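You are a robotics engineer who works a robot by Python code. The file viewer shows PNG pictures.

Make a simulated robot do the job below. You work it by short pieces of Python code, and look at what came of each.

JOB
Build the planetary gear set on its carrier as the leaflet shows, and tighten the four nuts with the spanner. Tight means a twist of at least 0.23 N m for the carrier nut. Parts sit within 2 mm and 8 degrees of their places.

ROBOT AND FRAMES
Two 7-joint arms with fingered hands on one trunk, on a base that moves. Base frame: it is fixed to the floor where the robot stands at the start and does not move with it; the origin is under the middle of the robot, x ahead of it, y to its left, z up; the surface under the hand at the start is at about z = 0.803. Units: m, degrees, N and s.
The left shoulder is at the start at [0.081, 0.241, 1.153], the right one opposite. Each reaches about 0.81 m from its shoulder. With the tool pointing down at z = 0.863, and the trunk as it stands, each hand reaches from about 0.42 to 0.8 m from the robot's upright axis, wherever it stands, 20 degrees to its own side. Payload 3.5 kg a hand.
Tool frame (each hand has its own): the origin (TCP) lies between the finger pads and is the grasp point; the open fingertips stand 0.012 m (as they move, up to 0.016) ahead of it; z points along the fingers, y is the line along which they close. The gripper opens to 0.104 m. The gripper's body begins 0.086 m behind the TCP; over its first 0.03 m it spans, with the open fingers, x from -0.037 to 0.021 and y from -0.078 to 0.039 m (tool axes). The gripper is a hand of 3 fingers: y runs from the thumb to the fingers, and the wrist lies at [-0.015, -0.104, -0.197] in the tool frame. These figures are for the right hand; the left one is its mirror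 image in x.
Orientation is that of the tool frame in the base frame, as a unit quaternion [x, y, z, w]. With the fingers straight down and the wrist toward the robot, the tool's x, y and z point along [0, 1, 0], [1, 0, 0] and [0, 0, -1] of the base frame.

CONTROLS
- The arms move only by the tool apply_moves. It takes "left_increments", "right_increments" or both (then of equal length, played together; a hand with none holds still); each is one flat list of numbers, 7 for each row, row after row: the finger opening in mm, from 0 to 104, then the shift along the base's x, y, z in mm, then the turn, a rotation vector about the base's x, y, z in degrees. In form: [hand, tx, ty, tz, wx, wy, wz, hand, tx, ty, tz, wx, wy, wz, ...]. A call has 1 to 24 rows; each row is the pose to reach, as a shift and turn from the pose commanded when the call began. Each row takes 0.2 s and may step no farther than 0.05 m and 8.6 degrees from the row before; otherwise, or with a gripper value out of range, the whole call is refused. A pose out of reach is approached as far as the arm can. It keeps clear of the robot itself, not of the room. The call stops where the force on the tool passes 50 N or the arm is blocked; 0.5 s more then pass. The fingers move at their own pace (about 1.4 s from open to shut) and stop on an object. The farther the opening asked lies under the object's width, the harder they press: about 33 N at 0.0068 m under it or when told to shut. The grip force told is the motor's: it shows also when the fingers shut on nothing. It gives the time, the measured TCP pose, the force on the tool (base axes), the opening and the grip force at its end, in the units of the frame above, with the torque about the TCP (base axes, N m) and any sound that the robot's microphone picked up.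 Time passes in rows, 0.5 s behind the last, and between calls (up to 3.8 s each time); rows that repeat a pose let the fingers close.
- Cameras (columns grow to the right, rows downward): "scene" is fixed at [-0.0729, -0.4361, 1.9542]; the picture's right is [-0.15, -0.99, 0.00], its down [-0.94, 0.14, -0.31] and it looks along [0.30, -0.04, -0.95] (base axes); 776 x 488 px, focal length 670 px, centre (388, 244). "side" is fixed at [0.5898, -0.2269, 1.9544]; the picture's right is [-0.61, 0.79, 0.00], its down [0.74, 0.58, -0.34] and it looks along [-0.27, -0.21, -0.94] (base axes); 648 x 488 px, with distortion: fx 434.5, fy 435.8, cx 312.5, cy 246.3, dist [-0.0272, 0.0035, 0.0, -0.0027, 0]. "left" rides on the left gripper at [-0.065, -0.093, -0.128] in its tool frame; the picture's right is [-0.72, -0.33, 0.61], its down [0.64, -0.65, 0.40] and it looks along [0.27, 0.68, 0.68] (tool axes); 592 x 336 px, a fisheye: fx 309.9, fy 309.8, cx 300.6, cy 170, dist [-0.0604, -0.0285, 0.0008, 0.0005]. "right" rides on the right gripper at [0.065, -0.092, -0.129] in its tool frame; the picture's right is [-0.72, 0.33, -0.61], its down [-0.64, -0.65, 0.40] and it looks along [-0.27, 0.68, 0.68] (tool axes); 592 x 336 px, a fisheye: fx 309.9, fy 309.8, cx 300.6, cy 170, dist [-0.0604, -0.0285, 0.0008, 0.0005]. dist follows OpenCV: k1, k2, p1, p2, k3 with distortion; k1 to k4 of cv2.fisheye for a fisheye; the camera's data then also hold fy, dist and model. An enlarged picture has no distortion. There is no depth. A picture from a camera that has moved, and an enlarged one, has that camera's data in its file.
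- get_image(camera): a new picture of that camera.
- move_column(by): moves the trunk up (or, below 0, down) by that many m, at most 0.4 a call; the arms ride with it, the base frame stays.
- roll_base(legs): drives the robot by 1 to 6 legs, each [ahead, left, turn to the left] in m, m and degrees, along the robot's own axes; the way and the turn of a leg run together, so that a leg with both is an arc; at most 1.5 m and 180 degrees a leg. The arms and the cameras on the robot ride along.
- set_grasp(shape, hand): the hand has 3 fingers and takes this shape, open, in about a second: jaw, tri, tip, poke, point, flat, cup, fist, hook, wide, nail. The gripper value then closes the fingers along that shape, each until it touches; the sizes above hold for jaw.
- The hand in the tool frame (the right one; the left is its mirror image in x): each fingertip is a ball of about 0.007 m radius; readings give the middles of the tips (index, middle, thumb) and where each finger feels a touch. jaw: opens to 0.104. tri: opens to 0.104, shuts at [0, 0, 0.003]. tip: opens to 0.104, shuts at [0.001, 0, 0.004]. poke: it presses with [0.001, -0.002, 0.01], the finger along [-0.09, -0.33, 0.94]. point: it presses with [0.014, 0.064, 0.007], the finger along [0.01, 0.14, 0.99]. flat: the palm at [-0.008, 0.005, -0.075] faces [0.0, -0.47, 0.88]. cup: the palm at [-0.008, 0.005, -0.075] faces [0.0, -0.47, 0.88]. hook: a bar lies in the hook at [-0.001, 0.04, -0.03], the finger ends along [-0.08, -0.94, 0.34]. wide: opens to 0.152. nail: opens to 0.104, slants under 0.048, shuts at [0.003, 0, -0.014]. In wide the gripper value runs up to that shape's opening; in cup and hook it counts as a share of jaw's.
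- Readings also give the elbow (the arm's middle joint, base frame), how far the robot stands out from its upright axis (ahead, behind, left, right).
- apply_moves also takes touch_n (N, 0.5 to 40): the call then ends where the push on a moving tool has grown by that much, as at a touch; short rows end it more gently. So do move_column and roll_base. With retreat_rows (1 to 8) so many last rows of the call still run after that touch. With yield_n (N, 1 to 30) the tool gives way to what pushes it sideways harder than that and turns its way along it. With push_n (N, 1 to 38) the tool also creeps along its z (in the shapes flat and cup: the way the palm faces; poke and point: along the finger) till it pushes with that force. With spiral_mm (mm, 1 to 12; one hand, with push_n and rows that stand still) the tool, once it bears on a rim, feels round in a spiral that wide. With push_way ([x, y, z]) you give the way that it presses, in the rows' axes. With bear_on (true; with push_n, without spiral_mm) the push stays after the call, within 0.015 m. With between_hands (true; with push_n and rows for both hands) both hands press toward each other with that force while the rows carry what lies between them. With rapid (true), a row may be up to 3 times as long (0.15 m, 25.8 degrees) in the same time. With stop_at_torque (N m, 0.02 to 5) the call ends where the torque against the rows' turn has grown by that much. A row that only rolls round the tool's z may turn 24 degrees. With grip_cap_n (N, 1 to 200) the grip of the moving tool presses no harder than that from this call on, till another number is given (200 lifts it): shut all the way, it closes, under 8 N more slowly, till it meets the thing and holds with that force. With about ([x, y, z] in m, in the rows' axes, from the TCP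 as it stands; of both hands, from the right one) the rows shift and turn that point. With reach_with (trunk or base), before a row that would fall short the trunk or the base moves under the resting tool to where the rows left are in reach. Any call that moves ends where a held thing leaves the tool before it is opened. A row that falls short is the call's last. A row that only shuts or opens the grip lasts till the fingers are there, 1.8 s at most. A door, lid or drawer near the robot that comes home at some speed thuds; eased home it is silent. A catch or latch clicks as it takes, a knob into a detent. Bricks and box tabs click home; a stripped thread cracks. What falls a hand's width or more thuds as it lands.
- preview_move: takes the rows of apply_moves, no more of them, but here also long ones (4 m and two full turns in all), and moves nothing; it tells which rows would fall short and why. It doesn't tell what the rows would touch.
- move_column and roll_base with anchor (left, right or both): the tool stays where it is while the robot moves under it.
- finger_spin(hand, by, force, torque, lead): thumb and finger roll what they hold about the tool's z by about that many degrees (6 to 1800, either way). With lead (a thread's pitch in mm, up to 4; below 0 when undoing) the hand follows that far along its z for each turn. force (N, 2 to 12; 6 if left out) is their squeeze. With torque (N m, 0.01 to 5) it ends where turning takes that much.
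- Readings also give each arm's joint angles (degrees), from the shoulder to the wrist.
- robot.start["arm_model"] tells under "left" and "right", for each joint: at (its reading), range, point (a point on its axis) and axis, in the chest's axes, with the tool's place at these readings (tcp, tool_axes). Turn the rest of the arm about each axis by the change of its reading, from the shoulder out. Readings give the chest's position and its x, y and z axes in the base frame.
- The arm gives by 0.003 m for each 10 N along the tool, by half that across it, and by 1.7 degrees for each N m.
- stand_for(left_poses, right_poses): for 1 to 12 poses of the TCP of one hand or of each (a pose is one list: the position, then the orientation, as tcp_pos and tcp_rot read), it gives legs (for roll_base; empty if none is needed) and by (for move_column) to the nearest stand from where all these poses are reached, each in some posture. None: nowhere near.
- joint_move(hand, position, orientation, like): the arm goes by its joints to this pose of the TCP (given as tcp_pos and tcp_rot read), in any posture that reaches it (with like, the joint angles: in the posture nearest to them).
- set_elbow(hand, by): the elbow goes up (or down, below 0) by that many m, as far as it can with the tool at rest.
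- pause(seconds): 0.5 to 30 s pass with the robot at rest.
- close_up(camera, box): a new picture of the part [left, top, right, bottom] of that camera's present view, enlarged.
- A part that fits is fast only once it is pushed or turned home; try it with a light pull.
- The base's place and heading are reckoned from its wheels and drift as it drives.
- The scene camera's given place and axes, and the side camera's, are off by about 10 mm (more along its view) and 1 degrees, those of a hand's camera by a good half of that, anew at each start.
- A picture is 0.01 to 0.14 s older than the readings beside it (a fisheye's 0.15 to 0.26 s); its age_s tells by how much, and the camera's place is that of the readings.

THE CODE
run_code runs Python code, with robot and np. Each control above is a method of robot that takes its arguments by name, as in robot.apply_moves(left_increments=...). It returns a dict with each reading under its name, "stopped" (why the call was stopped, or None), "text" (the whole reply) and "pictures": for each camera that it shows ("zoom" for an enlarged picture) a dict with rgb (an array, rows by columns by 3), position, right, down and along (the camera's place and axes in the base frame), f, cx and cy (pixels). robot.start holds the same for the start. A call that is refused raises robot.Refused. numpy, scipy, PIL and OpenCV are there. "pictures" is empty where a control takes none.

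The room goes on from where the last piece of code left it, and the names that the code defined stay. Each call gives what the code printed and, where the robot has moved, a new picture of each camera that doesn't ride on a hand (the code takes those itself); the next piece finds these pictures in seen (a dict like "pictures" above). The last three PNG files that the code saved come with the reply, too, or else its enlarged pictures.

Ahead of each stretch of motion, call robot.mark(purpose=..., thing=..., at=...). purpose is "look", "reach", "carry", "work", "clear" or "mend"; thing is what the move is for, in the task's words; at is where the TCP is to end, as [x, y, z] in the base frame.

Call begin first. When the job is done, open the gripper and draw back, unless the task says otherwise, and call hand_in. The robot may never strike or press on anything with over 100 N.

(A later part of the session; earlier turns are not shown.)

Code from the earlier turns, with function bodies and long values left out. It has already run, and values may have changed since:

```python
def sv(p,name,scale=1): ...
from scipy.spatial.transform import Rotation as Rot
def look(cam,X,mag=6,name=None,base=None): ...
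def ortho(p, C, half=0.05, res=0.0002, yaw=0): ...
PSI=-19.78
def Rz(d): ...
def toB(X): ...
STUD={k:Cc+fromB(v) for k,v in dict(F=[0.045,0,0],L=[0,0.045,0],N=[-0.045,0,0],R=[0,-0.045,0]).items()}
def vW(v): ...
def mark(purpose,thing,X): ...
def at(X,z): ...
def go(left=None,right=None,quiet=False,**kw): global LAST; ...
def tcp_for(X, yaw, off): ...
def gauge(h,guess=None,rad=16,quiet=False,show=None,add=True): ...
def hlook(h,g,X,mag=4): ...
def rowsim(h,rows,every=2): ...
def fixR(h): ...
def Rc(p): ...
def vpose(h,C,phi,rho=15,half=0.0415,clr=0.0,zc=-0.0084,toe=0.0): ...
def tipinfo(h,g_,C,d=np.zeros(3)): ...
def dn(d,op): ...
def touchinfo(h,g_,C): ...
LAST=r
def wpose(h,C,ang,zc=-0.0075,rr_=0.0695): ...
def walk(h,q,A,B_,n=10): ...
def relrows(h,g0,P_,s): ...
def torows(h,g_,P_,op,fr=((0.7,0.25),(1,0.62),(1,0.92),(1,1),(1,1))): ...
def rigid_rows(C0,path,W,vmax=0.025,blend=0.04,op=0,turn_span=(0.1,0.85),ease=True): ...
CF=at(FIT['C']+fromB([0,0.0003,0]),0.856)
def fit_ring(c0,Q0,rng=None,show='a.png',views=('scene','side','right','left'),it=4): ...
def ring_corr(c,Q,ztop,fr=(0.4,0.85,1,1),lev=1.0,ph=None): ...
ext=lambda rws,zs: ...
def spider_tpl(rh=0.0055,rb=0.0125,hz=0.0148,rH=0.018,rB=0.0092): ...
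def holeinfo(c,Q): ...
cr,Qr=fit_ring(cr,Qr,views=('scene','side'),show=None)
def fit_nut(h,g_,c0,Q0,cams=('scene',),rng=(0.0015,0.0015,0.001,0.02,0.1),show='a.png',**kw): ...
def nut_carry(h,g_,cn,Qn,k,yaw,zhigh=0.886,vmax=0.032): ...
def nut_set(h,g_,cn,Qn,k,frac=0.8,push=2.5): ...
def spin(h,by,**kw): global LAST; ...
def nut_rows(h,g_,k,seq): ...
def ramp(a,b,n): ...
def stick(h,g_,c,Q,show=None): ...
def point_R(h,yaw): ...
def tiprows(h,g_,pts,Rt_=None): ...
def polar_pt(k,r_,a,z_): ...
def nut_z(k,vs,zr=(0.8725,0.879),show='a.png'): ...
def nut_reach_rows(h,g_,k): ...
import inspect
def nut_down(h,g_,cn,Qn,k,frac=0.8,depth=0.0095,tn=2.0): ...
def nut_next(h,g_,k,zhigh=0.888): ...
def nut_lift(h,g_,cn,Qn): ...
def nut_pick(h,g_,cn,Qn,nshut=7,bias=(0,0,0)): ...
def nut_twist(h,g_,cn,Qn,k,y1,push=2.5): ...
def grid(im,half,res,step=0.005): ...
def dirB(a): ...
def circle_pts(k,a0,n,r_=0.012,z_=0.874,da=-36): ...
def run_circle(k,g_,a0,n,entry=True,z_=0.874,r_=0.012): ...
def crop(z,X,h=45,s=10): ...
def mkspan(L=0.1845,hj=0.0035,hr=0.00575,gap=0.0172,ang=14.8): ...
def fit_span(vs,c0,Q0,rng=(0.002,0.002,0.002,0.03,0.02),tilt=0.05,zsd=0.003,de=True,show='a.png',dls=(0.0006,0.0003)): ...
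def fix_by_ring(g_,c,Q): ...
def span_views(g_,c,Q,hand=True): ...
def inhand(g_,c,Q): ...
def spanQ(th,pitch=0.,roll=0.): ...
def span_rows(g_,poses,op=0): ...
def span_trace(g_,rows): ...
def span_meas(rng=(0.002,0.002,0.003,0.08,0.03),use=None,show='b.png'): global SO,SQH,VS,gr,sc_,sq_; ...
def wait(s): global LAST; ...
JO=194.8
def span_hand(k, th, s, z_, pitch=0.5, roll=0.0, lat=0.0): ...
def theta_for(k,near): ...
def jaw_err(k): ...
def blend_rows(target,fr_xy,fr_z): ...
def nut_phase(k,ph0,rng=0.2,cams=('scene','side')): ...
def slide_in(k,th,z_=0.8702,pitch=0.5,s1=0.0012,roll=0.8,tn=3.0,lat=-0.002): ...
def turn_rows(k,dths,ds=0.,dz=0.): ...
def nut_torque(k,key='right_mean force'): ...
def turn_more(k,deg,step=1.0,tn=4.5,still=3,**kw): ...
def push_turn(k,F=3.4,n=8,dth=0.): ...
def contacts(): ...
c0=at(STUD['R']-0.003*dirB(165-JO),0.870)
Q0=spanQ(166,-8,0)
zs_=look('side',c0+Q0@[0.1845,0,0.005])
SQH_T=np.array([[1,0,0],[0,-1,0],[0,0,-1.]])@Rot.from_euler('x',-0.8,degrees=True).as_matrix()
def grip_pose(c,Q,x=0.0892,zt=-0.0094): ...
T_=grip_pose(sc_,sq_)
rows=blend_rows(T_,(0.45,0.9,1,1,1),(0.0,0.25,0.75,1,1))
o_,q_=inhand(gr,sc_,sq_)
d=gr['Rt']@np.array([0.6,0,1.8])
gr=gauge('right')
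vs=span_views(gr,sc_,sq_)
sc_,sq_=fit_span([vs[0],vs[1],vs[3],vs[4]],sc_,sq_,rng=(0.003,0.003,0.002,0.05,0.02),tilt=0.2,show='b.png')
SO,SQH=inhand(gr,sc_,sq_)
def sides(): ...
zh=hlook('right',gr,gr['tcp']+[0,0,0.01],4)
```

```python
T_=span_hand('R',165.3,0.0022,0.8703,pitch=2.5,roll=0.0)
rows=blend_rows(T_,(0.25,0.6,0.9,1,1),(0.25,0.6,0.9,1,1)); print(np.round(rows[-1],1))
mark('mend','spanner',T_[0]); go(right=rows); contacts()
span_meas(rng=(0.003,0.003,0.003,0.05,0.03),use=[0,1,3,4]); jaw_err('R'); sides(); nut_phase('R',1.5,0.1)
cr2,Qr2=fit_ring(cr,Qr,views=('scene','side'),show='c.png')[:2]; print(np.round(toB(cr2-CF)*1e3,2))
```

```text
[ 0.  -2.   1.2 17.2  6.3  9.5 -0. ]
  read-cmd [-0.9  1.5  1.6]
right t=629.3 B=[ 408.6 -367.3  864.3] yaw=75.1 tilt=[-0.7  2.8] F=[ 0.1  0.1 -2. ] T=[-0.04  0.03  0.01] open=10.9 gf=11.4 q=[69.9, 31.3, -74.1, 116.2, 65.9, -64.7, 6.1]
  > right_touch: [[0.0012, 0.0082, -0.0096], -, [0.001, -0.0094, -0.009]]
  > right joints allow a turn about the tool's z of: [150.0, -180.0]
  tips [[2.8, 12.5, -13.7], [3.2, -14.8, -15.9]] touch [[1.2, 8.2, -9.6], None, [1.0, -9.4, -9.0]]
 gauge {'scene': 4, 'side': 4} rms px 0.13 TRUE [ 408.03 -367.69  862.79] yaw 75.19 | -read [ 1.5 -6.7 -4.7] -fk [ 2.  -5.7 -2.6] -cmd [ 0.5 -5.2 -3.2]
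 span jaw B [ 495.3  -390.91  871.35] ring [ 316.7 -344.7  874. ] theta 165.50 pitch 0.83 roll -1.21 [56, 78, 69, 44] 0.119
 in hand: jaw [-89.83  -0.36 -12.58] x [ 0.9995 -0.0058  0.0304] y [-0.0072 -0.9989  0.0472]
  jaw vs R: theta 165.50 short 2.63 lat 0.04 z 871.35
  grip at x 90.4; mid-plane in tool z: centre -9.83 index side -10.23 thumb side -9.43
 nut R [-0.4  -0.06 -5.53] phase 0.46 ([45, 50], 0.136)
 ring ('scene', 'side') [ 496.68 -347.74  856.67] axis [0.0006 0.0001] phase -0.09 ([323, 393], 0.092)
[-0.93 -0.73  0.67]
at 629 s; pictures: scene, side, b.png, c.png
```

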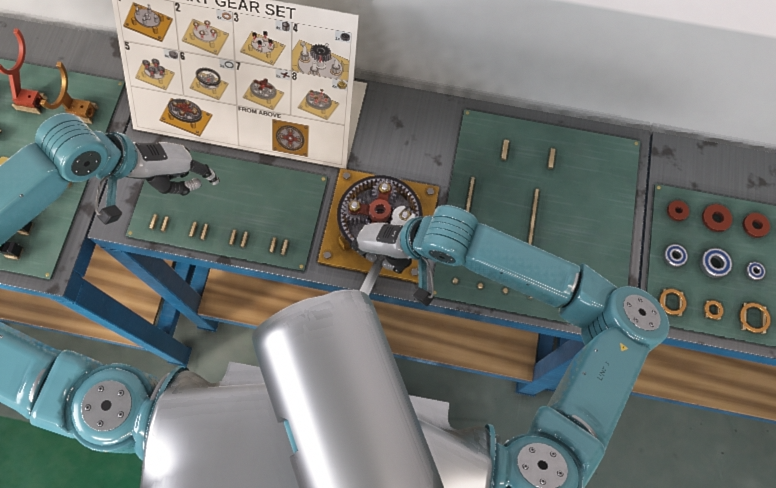

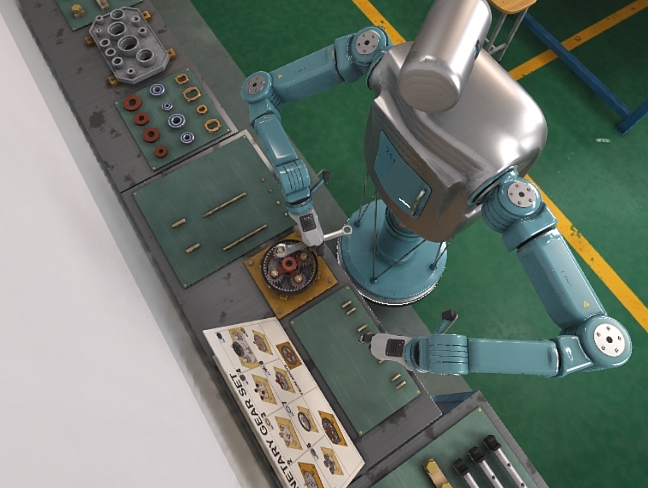

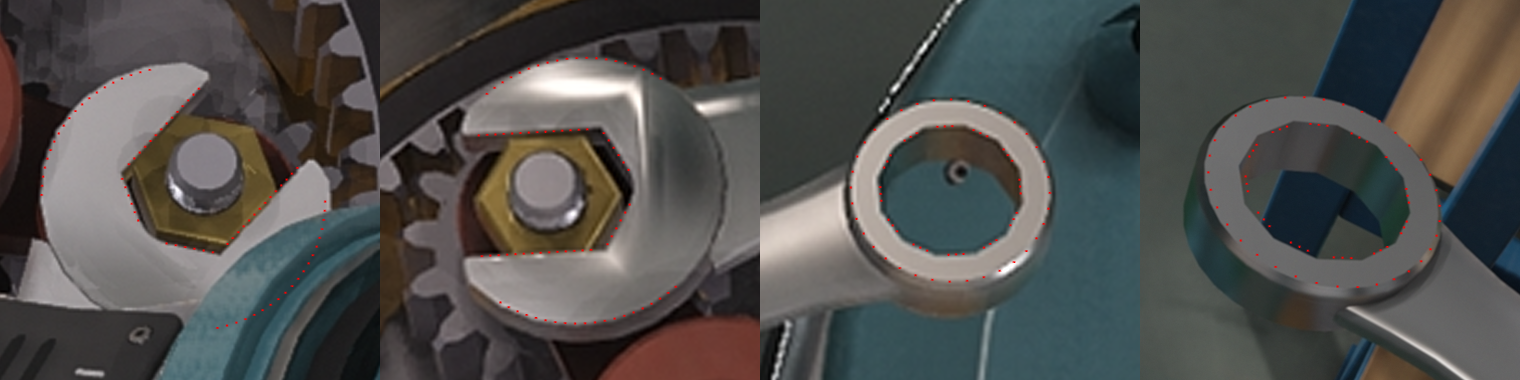

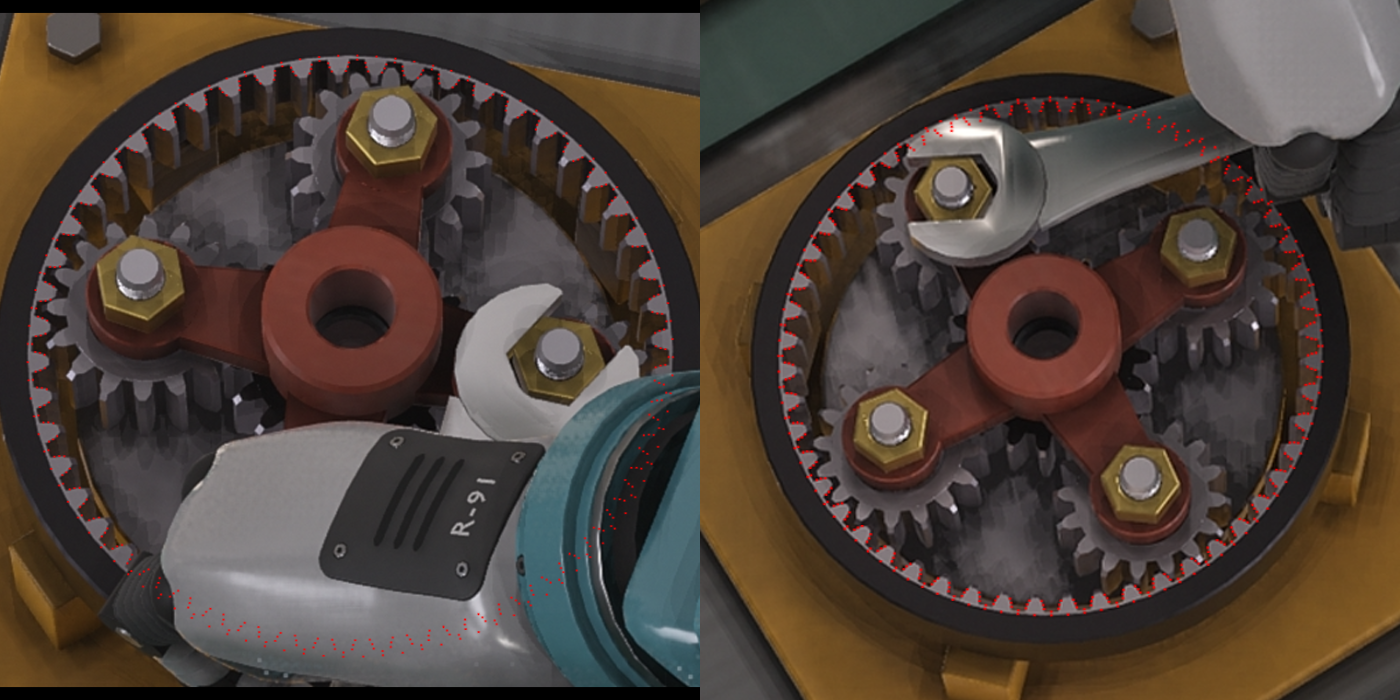

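```python
GB=None
def grip_pic(name='g.png'):
    global GB
    z=robot.close_up(camera='right',box=[270,190,370,290])['pictures']['zoom']; im=z['rgb']
    if GB is None: GB=im.copy()
    sv(np.hstack([GB,im]),name,1.3); return im
grip_pic()
rows,Xe=turn_rows('R',[-1.5,-3.0],dz=-0.0015); mark('work','nut',Xe); go(right=rows,quiet=True)
print('after slack',np.round(toB(np.array(LAST['right_wrist_force'])),1))
gr=gauge('right')
def push_turn(k,F=3.4,n=8,dth=0.,dz=-0.8,use=(0,1,3,4)):
    r_=gr['tcp']-STUD[k]; thg=np.degrees(np.arctan2(*toB(r_)[[1,0]])); way=dirB(thg-90-dth/2)
    rows=np.zeros((n,7))
    mark('work','nut',gr['tcp']+way*0.003)
    go(right=rows,push_n=F,push_way=[float(x_) for x_ in way]); fixR('right'); contacts(); print('  last',np.round(np.array(LAST['right_wrist_force'])@-way,2))
    span_meas(rng=(0.003,0.003,0.002,0.04,0.05),use=list(use)); th,_,_=jaw_err(k); ph=nut_phase(k,th-43.4,0.12); sides(); return nut_torque(k)
push_turn('R',5.0,7); grip_pic()
```

```text
jaw vs R: theta 165.50 short 2.63 lat 0.04 z 871.35
after slack [-2.9 -0.9 -1.6]
 gauge {'scene': 4, 'side': 4} rms px 0.13 TRUE [ 409.7  -364.14  862.16] yaw 72.17 | -read [ 2.4 -5.7 -3.7] -fk [ 1.7 -6.1 -2.6] -cmd [ 0.8 -6.3 -2.8]
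  (resync)
  read-cmd [-1.1  2.8  0. ]
right t=632.1 B=[ 409.8 -361.4  861.7] yaw=72.0 tilt=[-1.  3.] F=[-2.3 -3.1 -1.8] T=[-0.05  0.01 -0.01] open=10.6 gf=11.7 q=[69.7, 29.9, -74.2, 115.9, 63.0, -65.6, 10.4]
  > right_touch: [[0.0012, 0.0081, -0.0085], -, [-0.0005, -0.0091, -0.0085]]
  > right joints allow a turn about the tool's z of: [150.0, -180.0]
  tips [[3.2, 12.1, -12.5], [3.2, -14.8, -15.9]] touch [[1.2, 8.1, -8.5], None, [-0.5, -9.1, -8.5]]
  last 3.61
 gauge {'scene': 4, 'side': 4} rms px 0.16 TRUE [ 410.58 -362.08  861.65] yaw 72.04 | -read [ 2.8 -7.  -3.4] -fk [ 1.7 -6.1 -2.8] -cmd [ 2.2 -6.6 -3.1]
 span jaw B [ 495.69 -390.93  871.68] ring [ 320.5 -332.9  871.3] theta 161.68 pitch -0.12 roll -0.20 [52, 78, 64, 44] 0.107
 in hand: jaw [-89.32  -1.52 -13.99] x [0.9989 0.0063 0.0467] y [ 0.0047 -0.9994  0.0355]
  jaw vs R: theta 161.68 short 2.29 lat 0.06 z 871.68
 nut R [-0.06  0.07 -6.55] phase -1.63 ([38, 46], 0.114)
  grip at x 89.9; mid-plane in tool z: centre -9.79 index side -10.10 thumb side -9.49
  force tang 3.00 radial 1.46 z -1.66; r x F 0.276 + T -0.01 = 0.266 N m
at 632 s; pictures: scene, side, b.png, g.png
```

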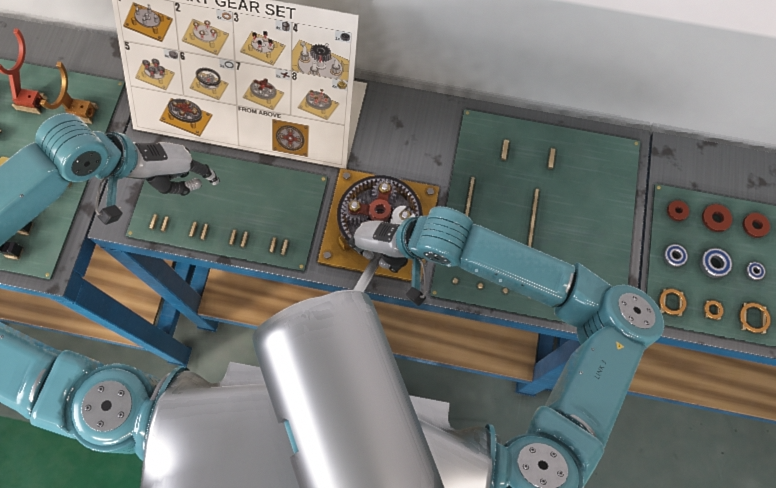

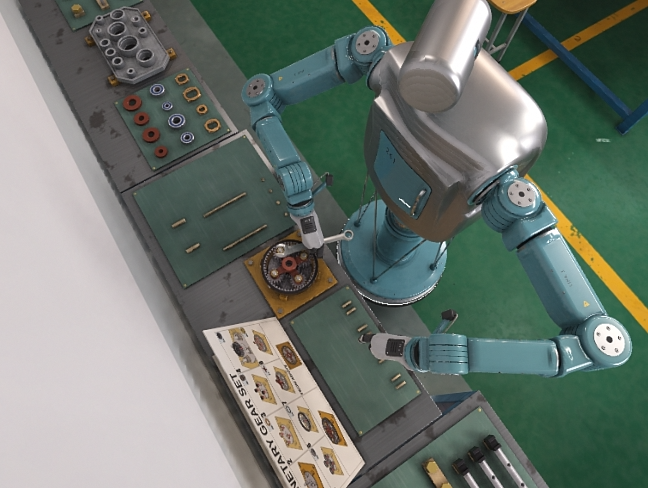

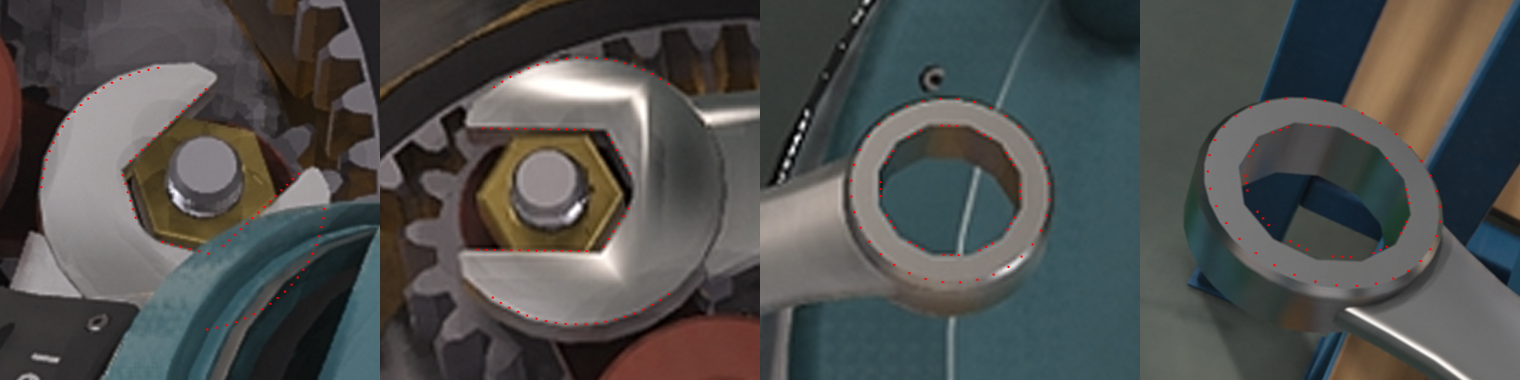

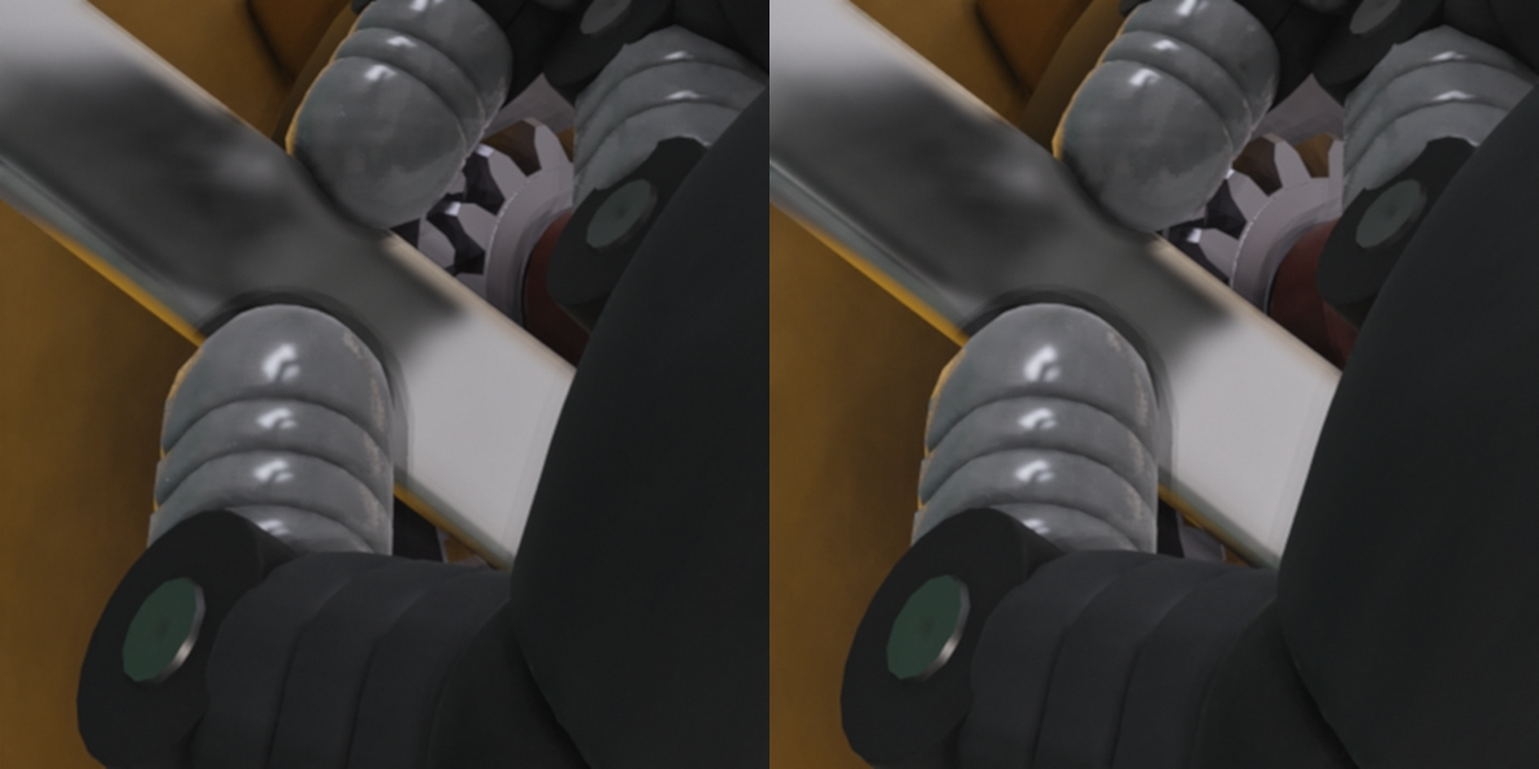

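```python
rows,Xe=turn_rows('R',[-2.0,-4.0,-4.2,-3.0,-1.7,-1.7,-1.7],ds=-0.0008,dz=-0.0006); rows[5:]=rows[4]
mark('work','nut',Xe); go(right=rows); contacts()
span_meas(rng=(0.003,0.003,0.002,0.04,0.05),use=[0,1,3,4]); th,_,_=jaw_err('R'); nut_phase('R',-5.5,0.1); sides(); nut_torque('R'); grip_pic()
```

```text
jaw vs R: theta 161.68 short 2.29 lat 0.06 z 871.68
  read-cmd [2.4 0.2 1.1]
right t=633.6 B=[ 413.  -358.6  861.9] yaw=70.3 tilt=[-0.6  3. ] F=[-0.  -0.5 -0.9] T=[-0.05  0.08 -0.01] open=10.6 gf=12.0 q=[69.4, 29.3, -74.1, 116.0, 61.2, -65.9, 12.9]
  > right_touch: [[0.0006, 0.008, -0.0101], -, [0.0007, -0.0097, -0.0088]]
  > right joints allow a turn about the tool's z of: [140.0, -180.0]
  tips [[3.2, 12.1, -12.5], [3.2, -14.8, -15.9]] touch [[0.6, 8.0, -10.1], None, [0.7, -9.7, -8.8]]
 gauge {'scene': 4, 'side': 4} rms px 0.14 TRUE [ 411.88 -358.19  861.74] yaw 70.26 | -read [ 0.8 -5.9 -3.5] -fk [ 1.5 -6.3 -2.9] -cmd [ 3.2 -5.7 -2.4]
 span jaw B [ 495.72 -390.85  871.51] ring [ 323.3 -325.3  871.6] theta 159.20 pitch 0.03 roll -1.20 [49, 77, 64, 39] 0.139
 in hand: jaw [-89.42  -2.71 -13.71] x [0.9989 0.0186 0.0439] y [ 0.0163 -0.9986  0.0507]
  jaw vs R: theta 159.20 short 2.31 lat 0.04 z 871.51
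 nut R [-0.12  0.11 -6.23] phase -4.46 ([32, 45], 0.158)
  grip at x 90.0; mid-plane in tool z: centre -9.76 index side -10.20 thumb side -9.33
  force tang 0.87 radial -0.68 z -1.27; r x F 0.080 + T -0.01 = 0.070 N m
at 634 s; pictures: scene, side, b.png, g.png
```

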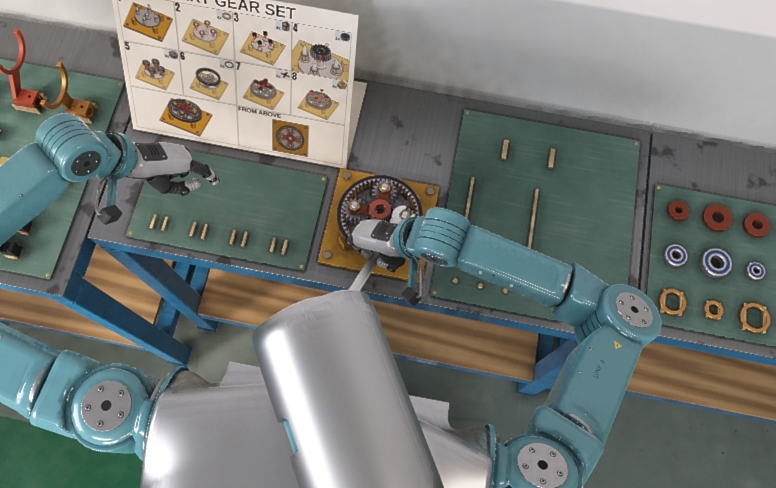

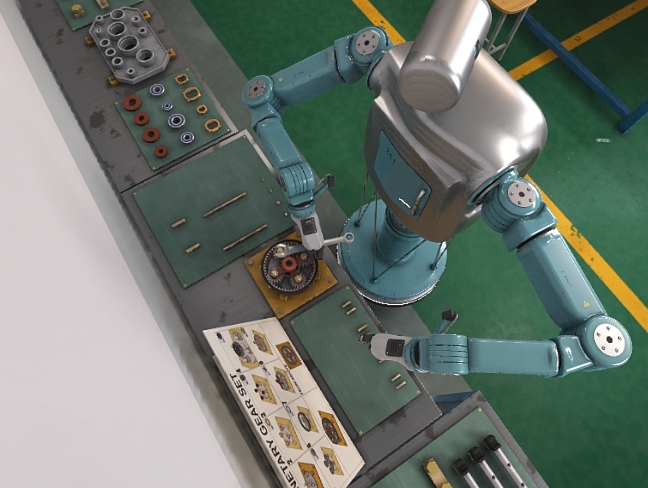

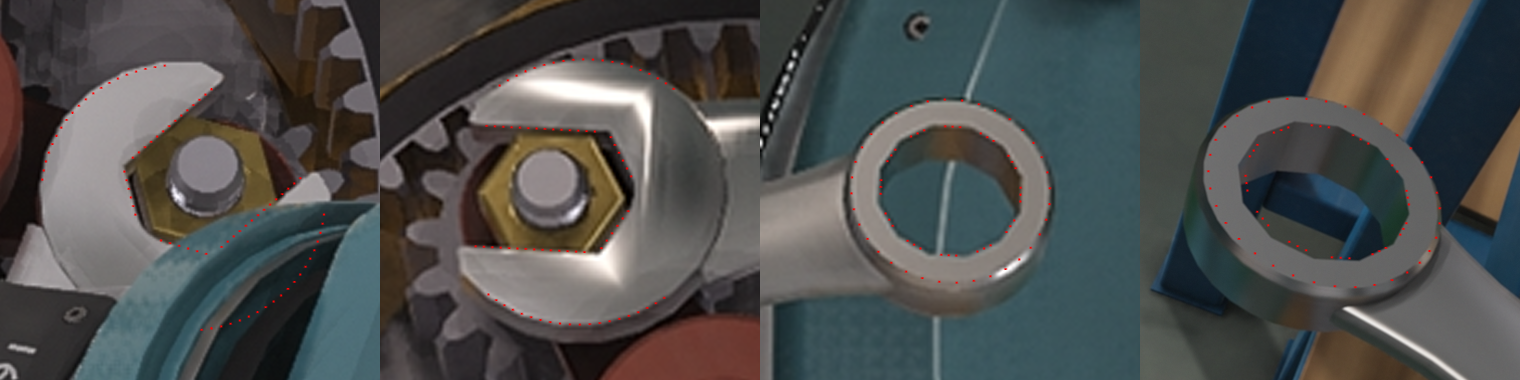

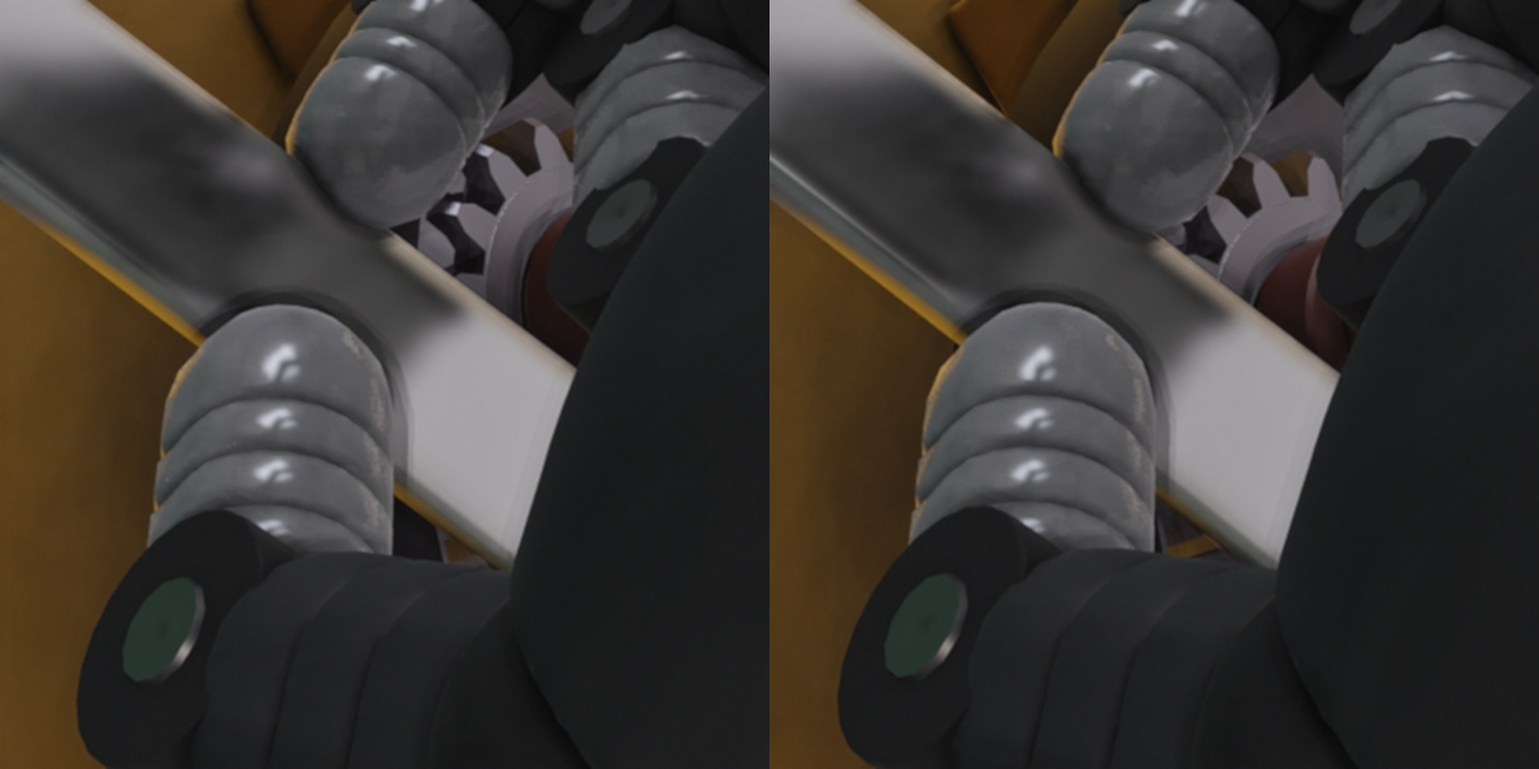

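```python
def lift_off(k,back=1.3,out=0.004,up=0.018):
    th,s,lat=jaw_err(k); poses=[]
    for a,b,c in((1,0.15,0.0),(1,0.5,0.15),(1,0.9,0.5),(1,1,0.85),(1,1,1)):
        Q=Rz(back*a); X_=STUD[k]+Q@(gr['tcp']-STUD[k]-out*b*dirB(th-JO))+[0,0,up*c]; poses.append((X_,Q@gr['Rt']))
    mark('clear','nut',poses[-1][0]); go(right=span_rows(gr,poses)); contacts()
    span_meas(rng=(0.003,0.003,0.003,0.1,0.05),use=[0,1,3,4]); jaw_err(k); sides()
lift_off('R'); nut_phase('N',13,0.1)
```

```text
jaw vs R: theta 159.20 short 2.31 lat 0.04 z 871.51
  read-cmd [0.6 0.8 2. ]
right t=634.9 B=[ 407.1 -357.7  880.8] yaw=71.6 tilt=[-0.7  3.1] F=[ 1.5 -0.6 -2. ] T=[ 0.01  0.08 -0.05] open=10.2 gf=12.0 q=[71.2, 29.3, -73.0, 117.4, 63.9, -67.7, 12.6]
  > right_touch: [[0.0019, 0.007, -0.0097], -, [0.0003, -0.0105, -0.0079]]
  > right joints allow a turn about the tool's z of: [140.0, -180.0]
  tips [[3.2, 12.1, -12.5], [2.3, -14.8, -14.1]] touch [[1.9, 7.0, -9.7], None, [0.3, -10.5, -7.9]]
 gauge {'scene': 4, 'side': 4} rms px 0.16 TRUE [ 407.36 -358.42  878.77] yaw 71.66 | -read [ 2.3 -7.1 -5.3] -fk [ 1.4 -6.1 -3.2] -cmd [ 2.8 -6.3 -3.4]
 span jaw B [ 491.7  -388.24  874.81] ring [ 317.7 -331.   896.7] theta 161.79 pitch 6.79 roll -4.64 [39, 80, 68, 26] 0.116
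 in hand: jaw [-89.53  -1.64  -0.12] x [ 0.9973 -0.0059 -0.0725] y [ 0.0022 -0.9938  0.1111]
  jaw vs R: theta 161.79 short 7.11 lat 0.14 z 874.81
  grip at x 90.3; mid-plane in tool z: centre -6.67 index side -7.61 thumb side -5.72
 nut N [-0.04 -0.12 -6.27] phase 13.23 ([10, 51], 0.062)
at 635 s; pictures: scene, side, b.png
```

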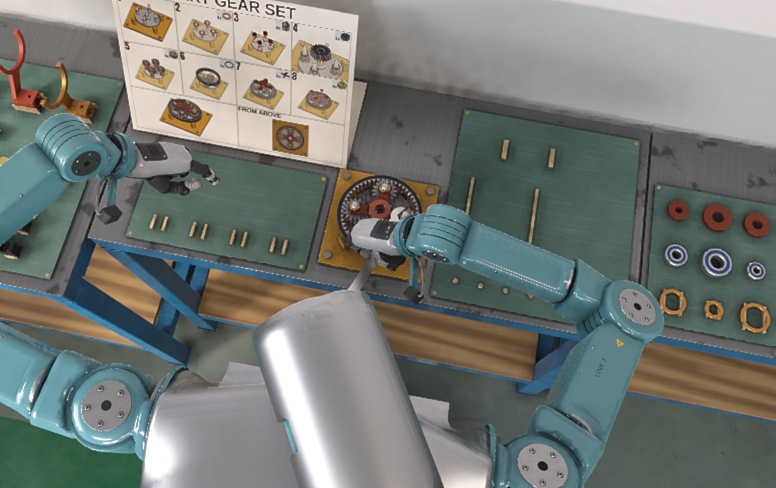

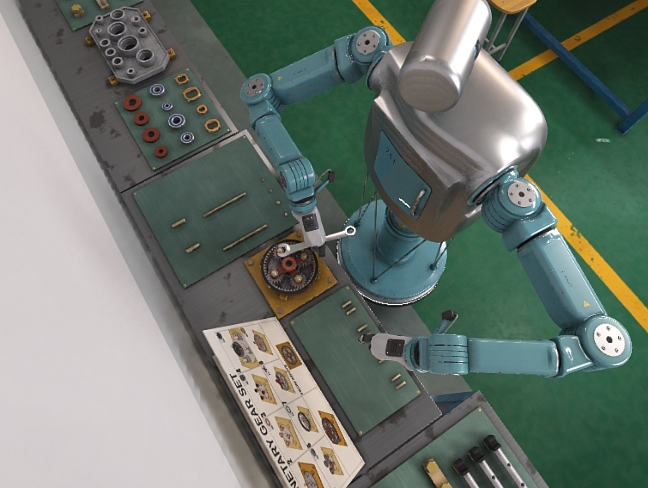

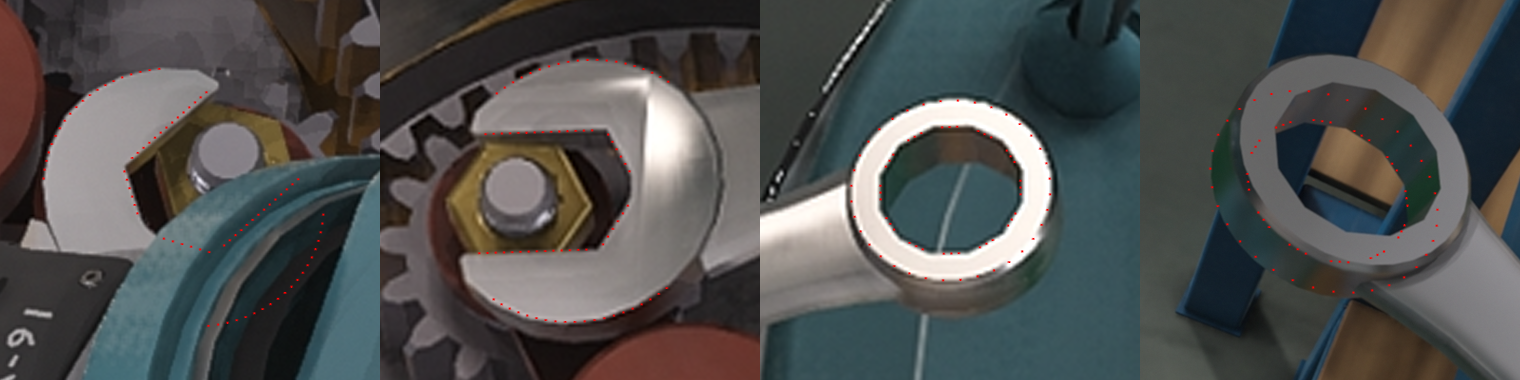

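```python
Q0=sq_@Rot.from_euler('y',-2.0,degrees=True).as_matrix()
vs=span_views(gr,sc_,Q0)
sc_,sq_=fit_span([vs[0],vs[1],vs[3],vs[4]],sc_-[0,0,0.001],Q0,rng=(0.002,0.002,0.003,0.04,0.02),tilt=0.2,show='b.png'); jaw_err('R'); SO,SQH=inhand(gr,sc_,sq_); sides()
grip_pic(); nut_phase('R',-4.5,0.1,cams=('side',)); nut_torque('R')
```

```text
span jaw B [ 491.69 -388.21  874.39] ring [ 319.2 -329.1  902.6] theta 161.08 pitch 8.77 roll -5.70 [43, 79, 68, 61] 0.105
  jaw vs R: theta 161.08 short 7.13 lat 0.08 z 874.39
 in hand: jaw [-89.53  -1.6    0.31] x [ 0.9942  0.0053 -0.1075] y [ 0.0194 -0.9913  0.1303]
  grip at x 90.6; mid-plane in tool z: centre -9.43 index side -10.54 thumb side -8.32
 nut R [-0.07  0.4  -6.07] phase -4.79 ([35], 0.065)
  force tang 0.06 radial -1.63 z -2.00; r x F 0.006 + T -0.05 = -0.044 N m
at 635 s; pictures: b.png, g.png
```

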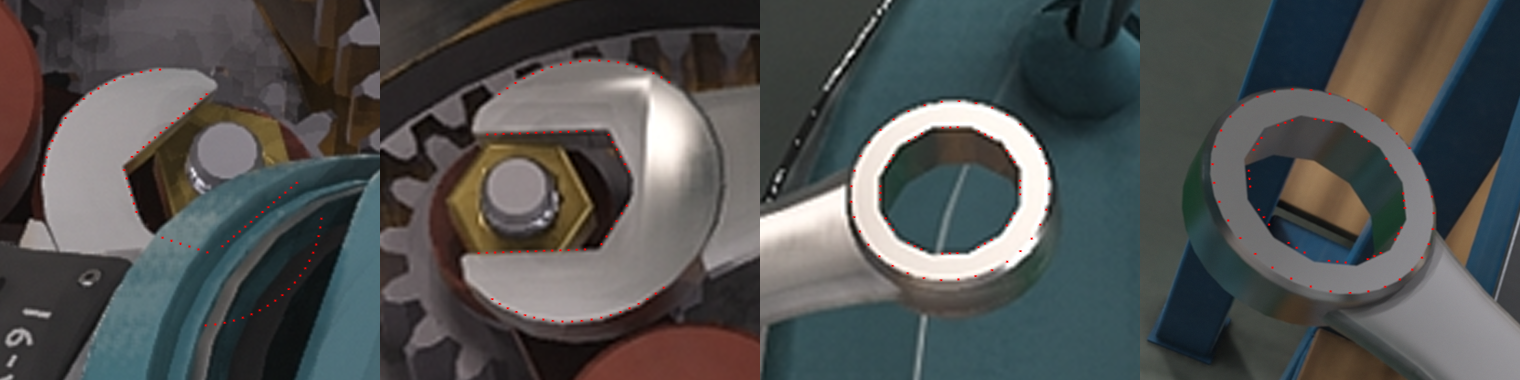

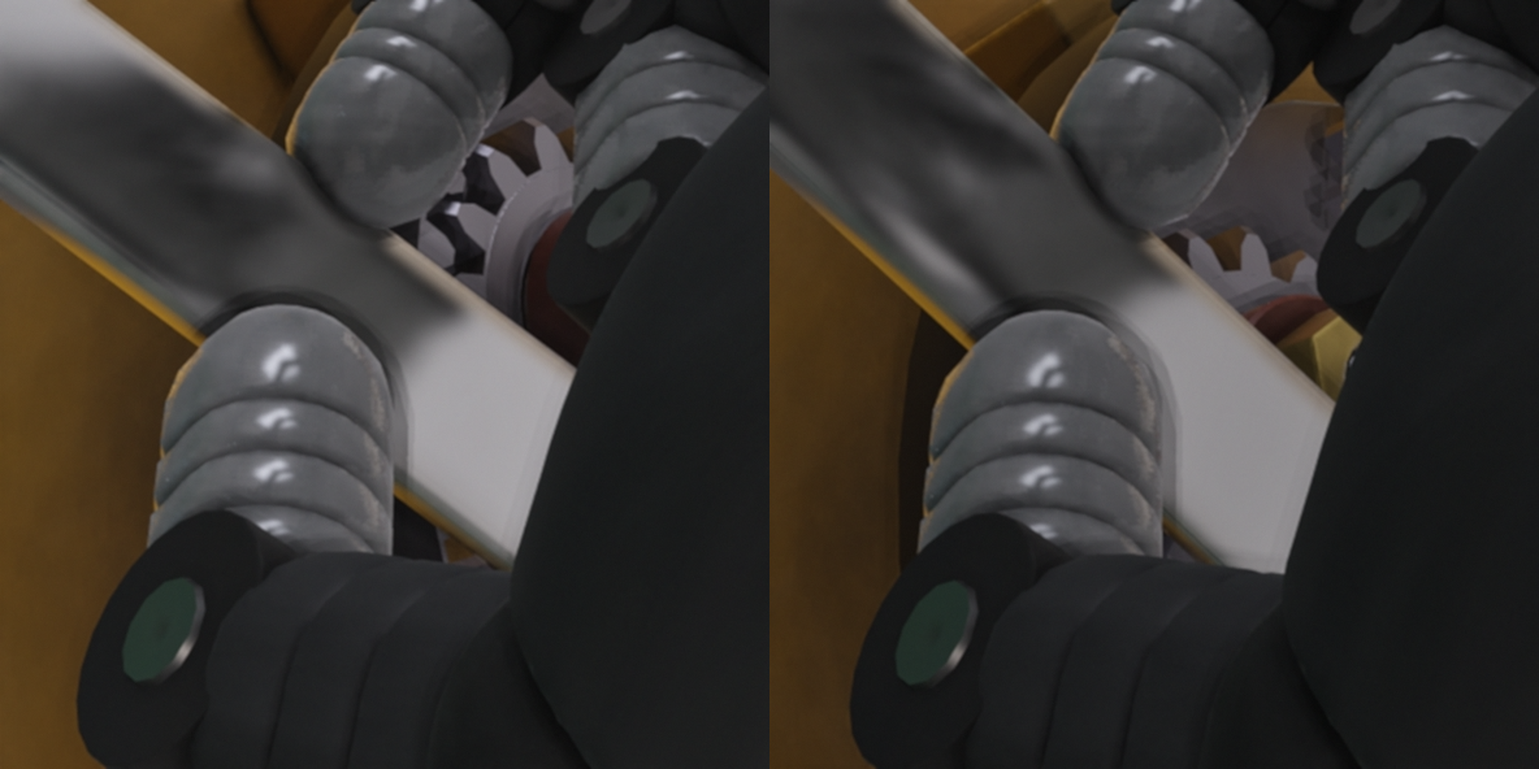

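```python
th,s,lat=jaw_err('R'); a_=dirB(th-JO); poses=[]
for b,c in((0.12,0.6),(0.35,1),(0.62,1),(0.88,1),(1,1)):
    Q=Rz(-0.6*c)@Rot.from_rotvec(np.radians(-2.0*c)*a_).as_matrix(); c_=sc_-0.017*b*a_+[0,0,0.003*b]
    poses.append((c_+Q@(gr['tcp']-sc_),Q@gr['Rt']))
Qn_=poses[-1][1]@SQH; print('n_z',(Qn_@np.array([-0.255,-0.967,0]))[2],'was',(sq_@np.array([-0.255,-0.967,0]))[2])
mark('clear','nut',poses[-1][0]); go(right=span_rows(gr,poses),touch_n=5); contacts()
if LAST['stopped']: fixR('right')
span_meas(rng=(0.003,0.003,0.003,0.1,0.05),use=[0,1,3,4]); jaw_err('R'); sides(); grip_pic(); nut_phase('R',-4.5,0.1,cams=('side',))
```

```text
jaw vs R: theta 161.08 short 7.13 lat 0.08 z 874.39
n_z 0.022341885865290255 was 0.05721841792876956
  (resync)
  read-cmd [10.5 -4.3 -2.7]
right t=636.3 B=[ 403.3 -352.4  879.9] yaw=70.8 tilt=[-2.7  4.1] F=[-0.  -0.5 -1.5] T=[-0.06  0.02  0.02] open=10.1 gf=11.5 q=[72.2, 27.2, -73.5, 116.9, 63.7, -70.4, 15.3]
  > right_touch: [[0.0018, 0.0068, -0.0104], -, [-0.0009, -0.0097, -0.0067]]
  > right joints allow a turn about the tool's z of: [150.0, -180.0]
  > stopped in row 4 (right hand): the force on the tool changed by as much as was asked; the commanded pose now lies on the row's line, as far along as the tool got
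  STOPPED stopped in row 4 (right hand): the force on the tool changed by as much as was asked; the commanded pose now lies on the row's line, as far along as the tool got
  tips [[3.2, 12.1, -12.5], [1.1, -15.0, -14.4]] touch [[1.8, 6.8, -10.4], None, [-0.9, -9.7, -6.7]]
 gauge {'scene': 4, 'side': 4} rms px 0.14 TRUE [ 403.08 -353.39  880.53] yaw 70.8 | -read [ 1.8 -7.4 -2.7] -fk [ 1.6 -6.1 -3. ] -cmd [ 1.7 -6.7 -2.8]
 span jaw B [ 488.26 -385.5   875.57] ring [ 317.4 -322.4  904.7] theta 159.74 pitch 9.06 roll -5.40 [44, 80, 69, 60] 0.094
 in hand: jaw [-91.15  -1.97   0.34] x [ 0.9942  0.0077 -0.1072] y [ 0.0251 -0.9865  0.1618]
  jaw vs R: theta 159.74 short 11.49 lat 0.16 z 875.57
  grip at x 92.2; mid-plane in tool z: centre -9.55 index side -10.92 thumb side -8.17
 nut R [ 0.03  0.43 -6.09] phase -5.19 ([43], 0.053)
at 636 s; pictures: scene, side, b.png, g.png
```

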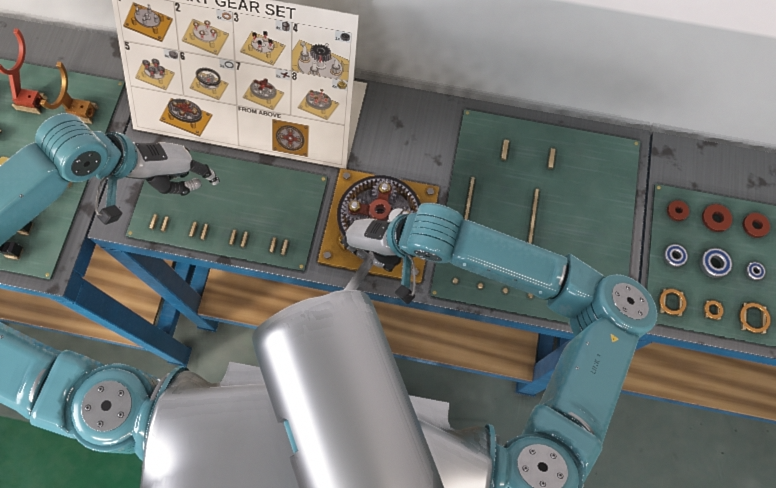

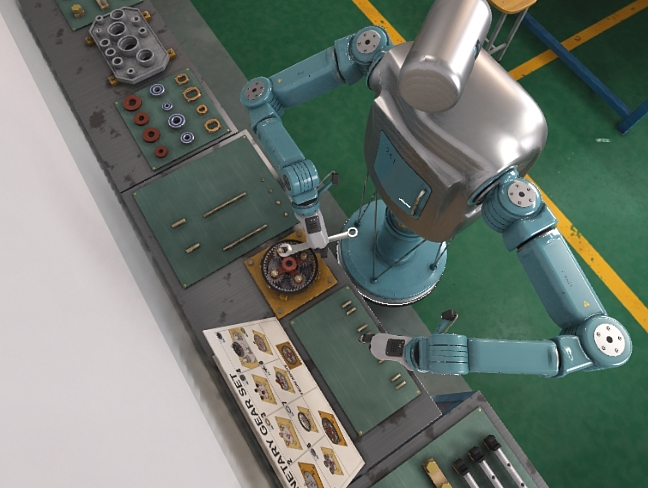

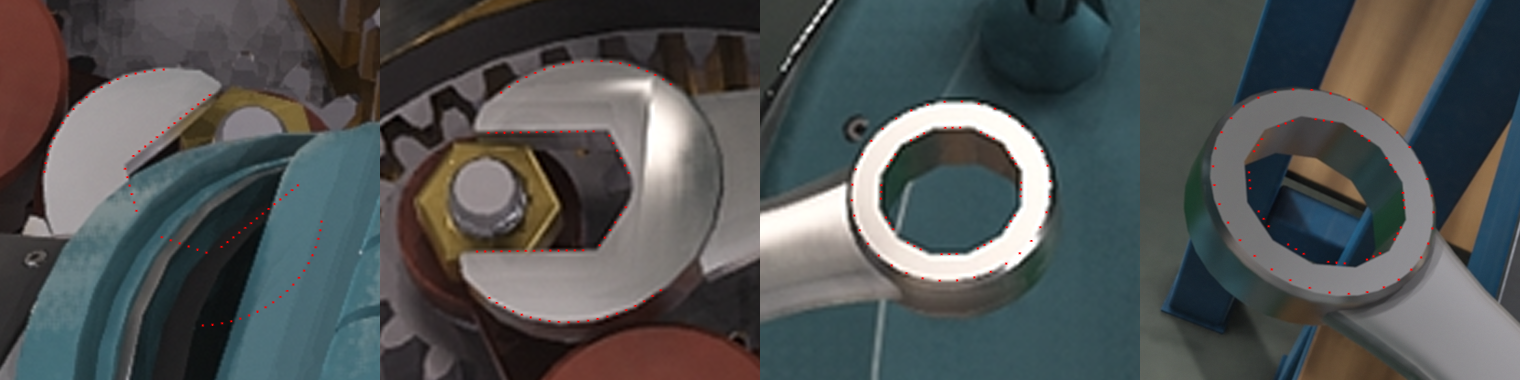

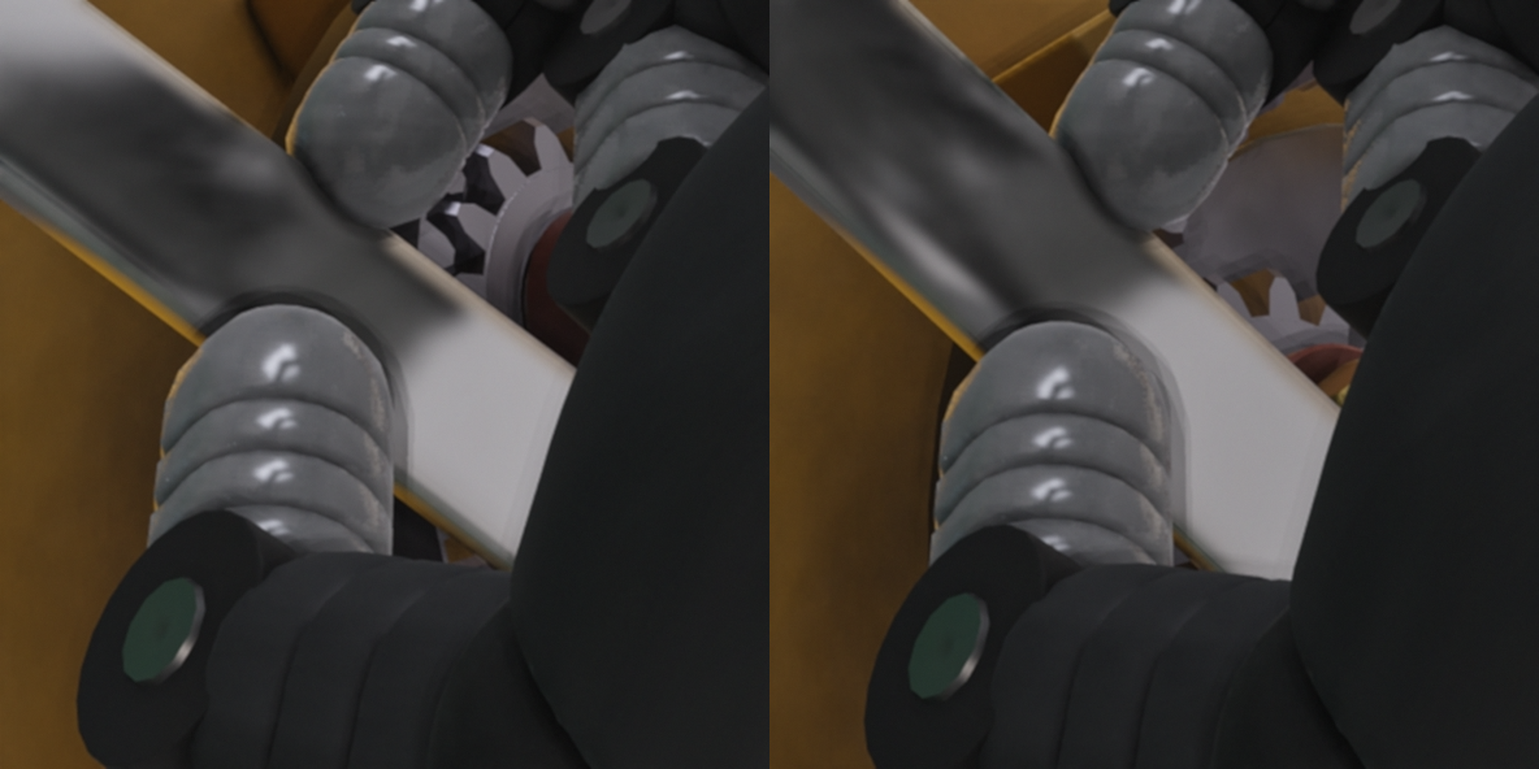

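```python
def slide_out(k,dist,bias,up=0.,tn=4.0,fr=((0.0,1),(0.2,1),(0.5,1),(0.82,1),(1,1))):
    th,s,lat=jaw_err(k); a_=sq_@np.array([-0.967,0.255,0]); poses=[]
    if up is None: up=0.
    else: a_=dirB(th-JO)
    for b,c in fr:
        Q=Rz(bias*c); c_=sc_-dist*b*a_+[0,0,up*b]
        poses.append((c_+Q@(gr['tcp']-sc_),Q@gr['Rt']))
    mark('clear','nut',poses[-1][0]); go(right=span_rows(gr,poses),touch_n=tn); contacts()
    if LAST['stopped']: fixR('right')
    span_meas(rng=(0.003,0.003,0.004,0.06,0.05),use=[0,1,3,4]); jaw_err(k); sides(); grip_pic()
slide_out('R',0.012,1.5); nut_phase('R',-4.5,0.1,cams=('side',))
```

```text
jaw vs R: theta 159.74 short 11.49 lat 0.16 z 875.57
  (resync)
  read-cmd [10.1 -5.3  2. ]
right t=637.5 B=[ 402.8 -353.7  882. ] yaw=72.6 tilt=[-2.3  4.2] F=[ 0.1 -0.7 -1.6] T=[-0.02  0.    0.01] open=10.3 gf=11.6 q=[72.1, 27.5, -73.2, 116.5, 65.3, -69.8, 12.8]
  > right_touch: [[0.0011, 0.0069, -0.0105], -, [-0.0008, -0.0106, -0.0065]]
  > right joints allow a turn about the tool's z of: [150.0, -180.0]
  > stopped in row 4 (right hand): the force on the tool changed by as much as was asked; the commanded pose now lies on the row's line, as far along as the tool got
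  STOPPED stopped in row 4 (right hand): the force on the tool changed by as much as was asked; the commanded pose now lies on the row's line, as far along as the tool got
  tips [[3.2, 12.1, -12.5], [2.0, -14.5, -14.8]] touch [[1.1, 6.9, -10.5], None, [-0.8, -10.6, -6.5]]
 gauge {'scene': 4, 'side': 4} rms px 0.13 TRUE [ 402.3  -353.89  881.11] yaw 72.59 | -read [ 1.5 -6.5 -4.2] -fk [ 1.4 -5.8 -2.7] -cmd [ 1.4 -6.2 -3.5]
 span jaw B [ 487.98 -385.53  875.86] ring [ 316.7 -323.8  905.8] theta 160.18 pitch 9.29 roll -6.45 [36, 80, 69, 38] 0.096
 in hand: jaw [-91.38  -4.24   0.25] x [ 0.9937  0.0317 -0.1072] y [ 0.0503 -0.9832  0.1753]
  jaw vs R: theta 160.18 short 11.71 lat 0.06 z 875.86
  grip at x 92.5; mid-plane in tool z: centre -9.66 index side -11.15 thumb side -8.17
 nut R [-0.04  0.36 -6.18] phase -4.86 ([43], 0.055)
at 638 s; pictures: scene, side, b.png, g.png
```

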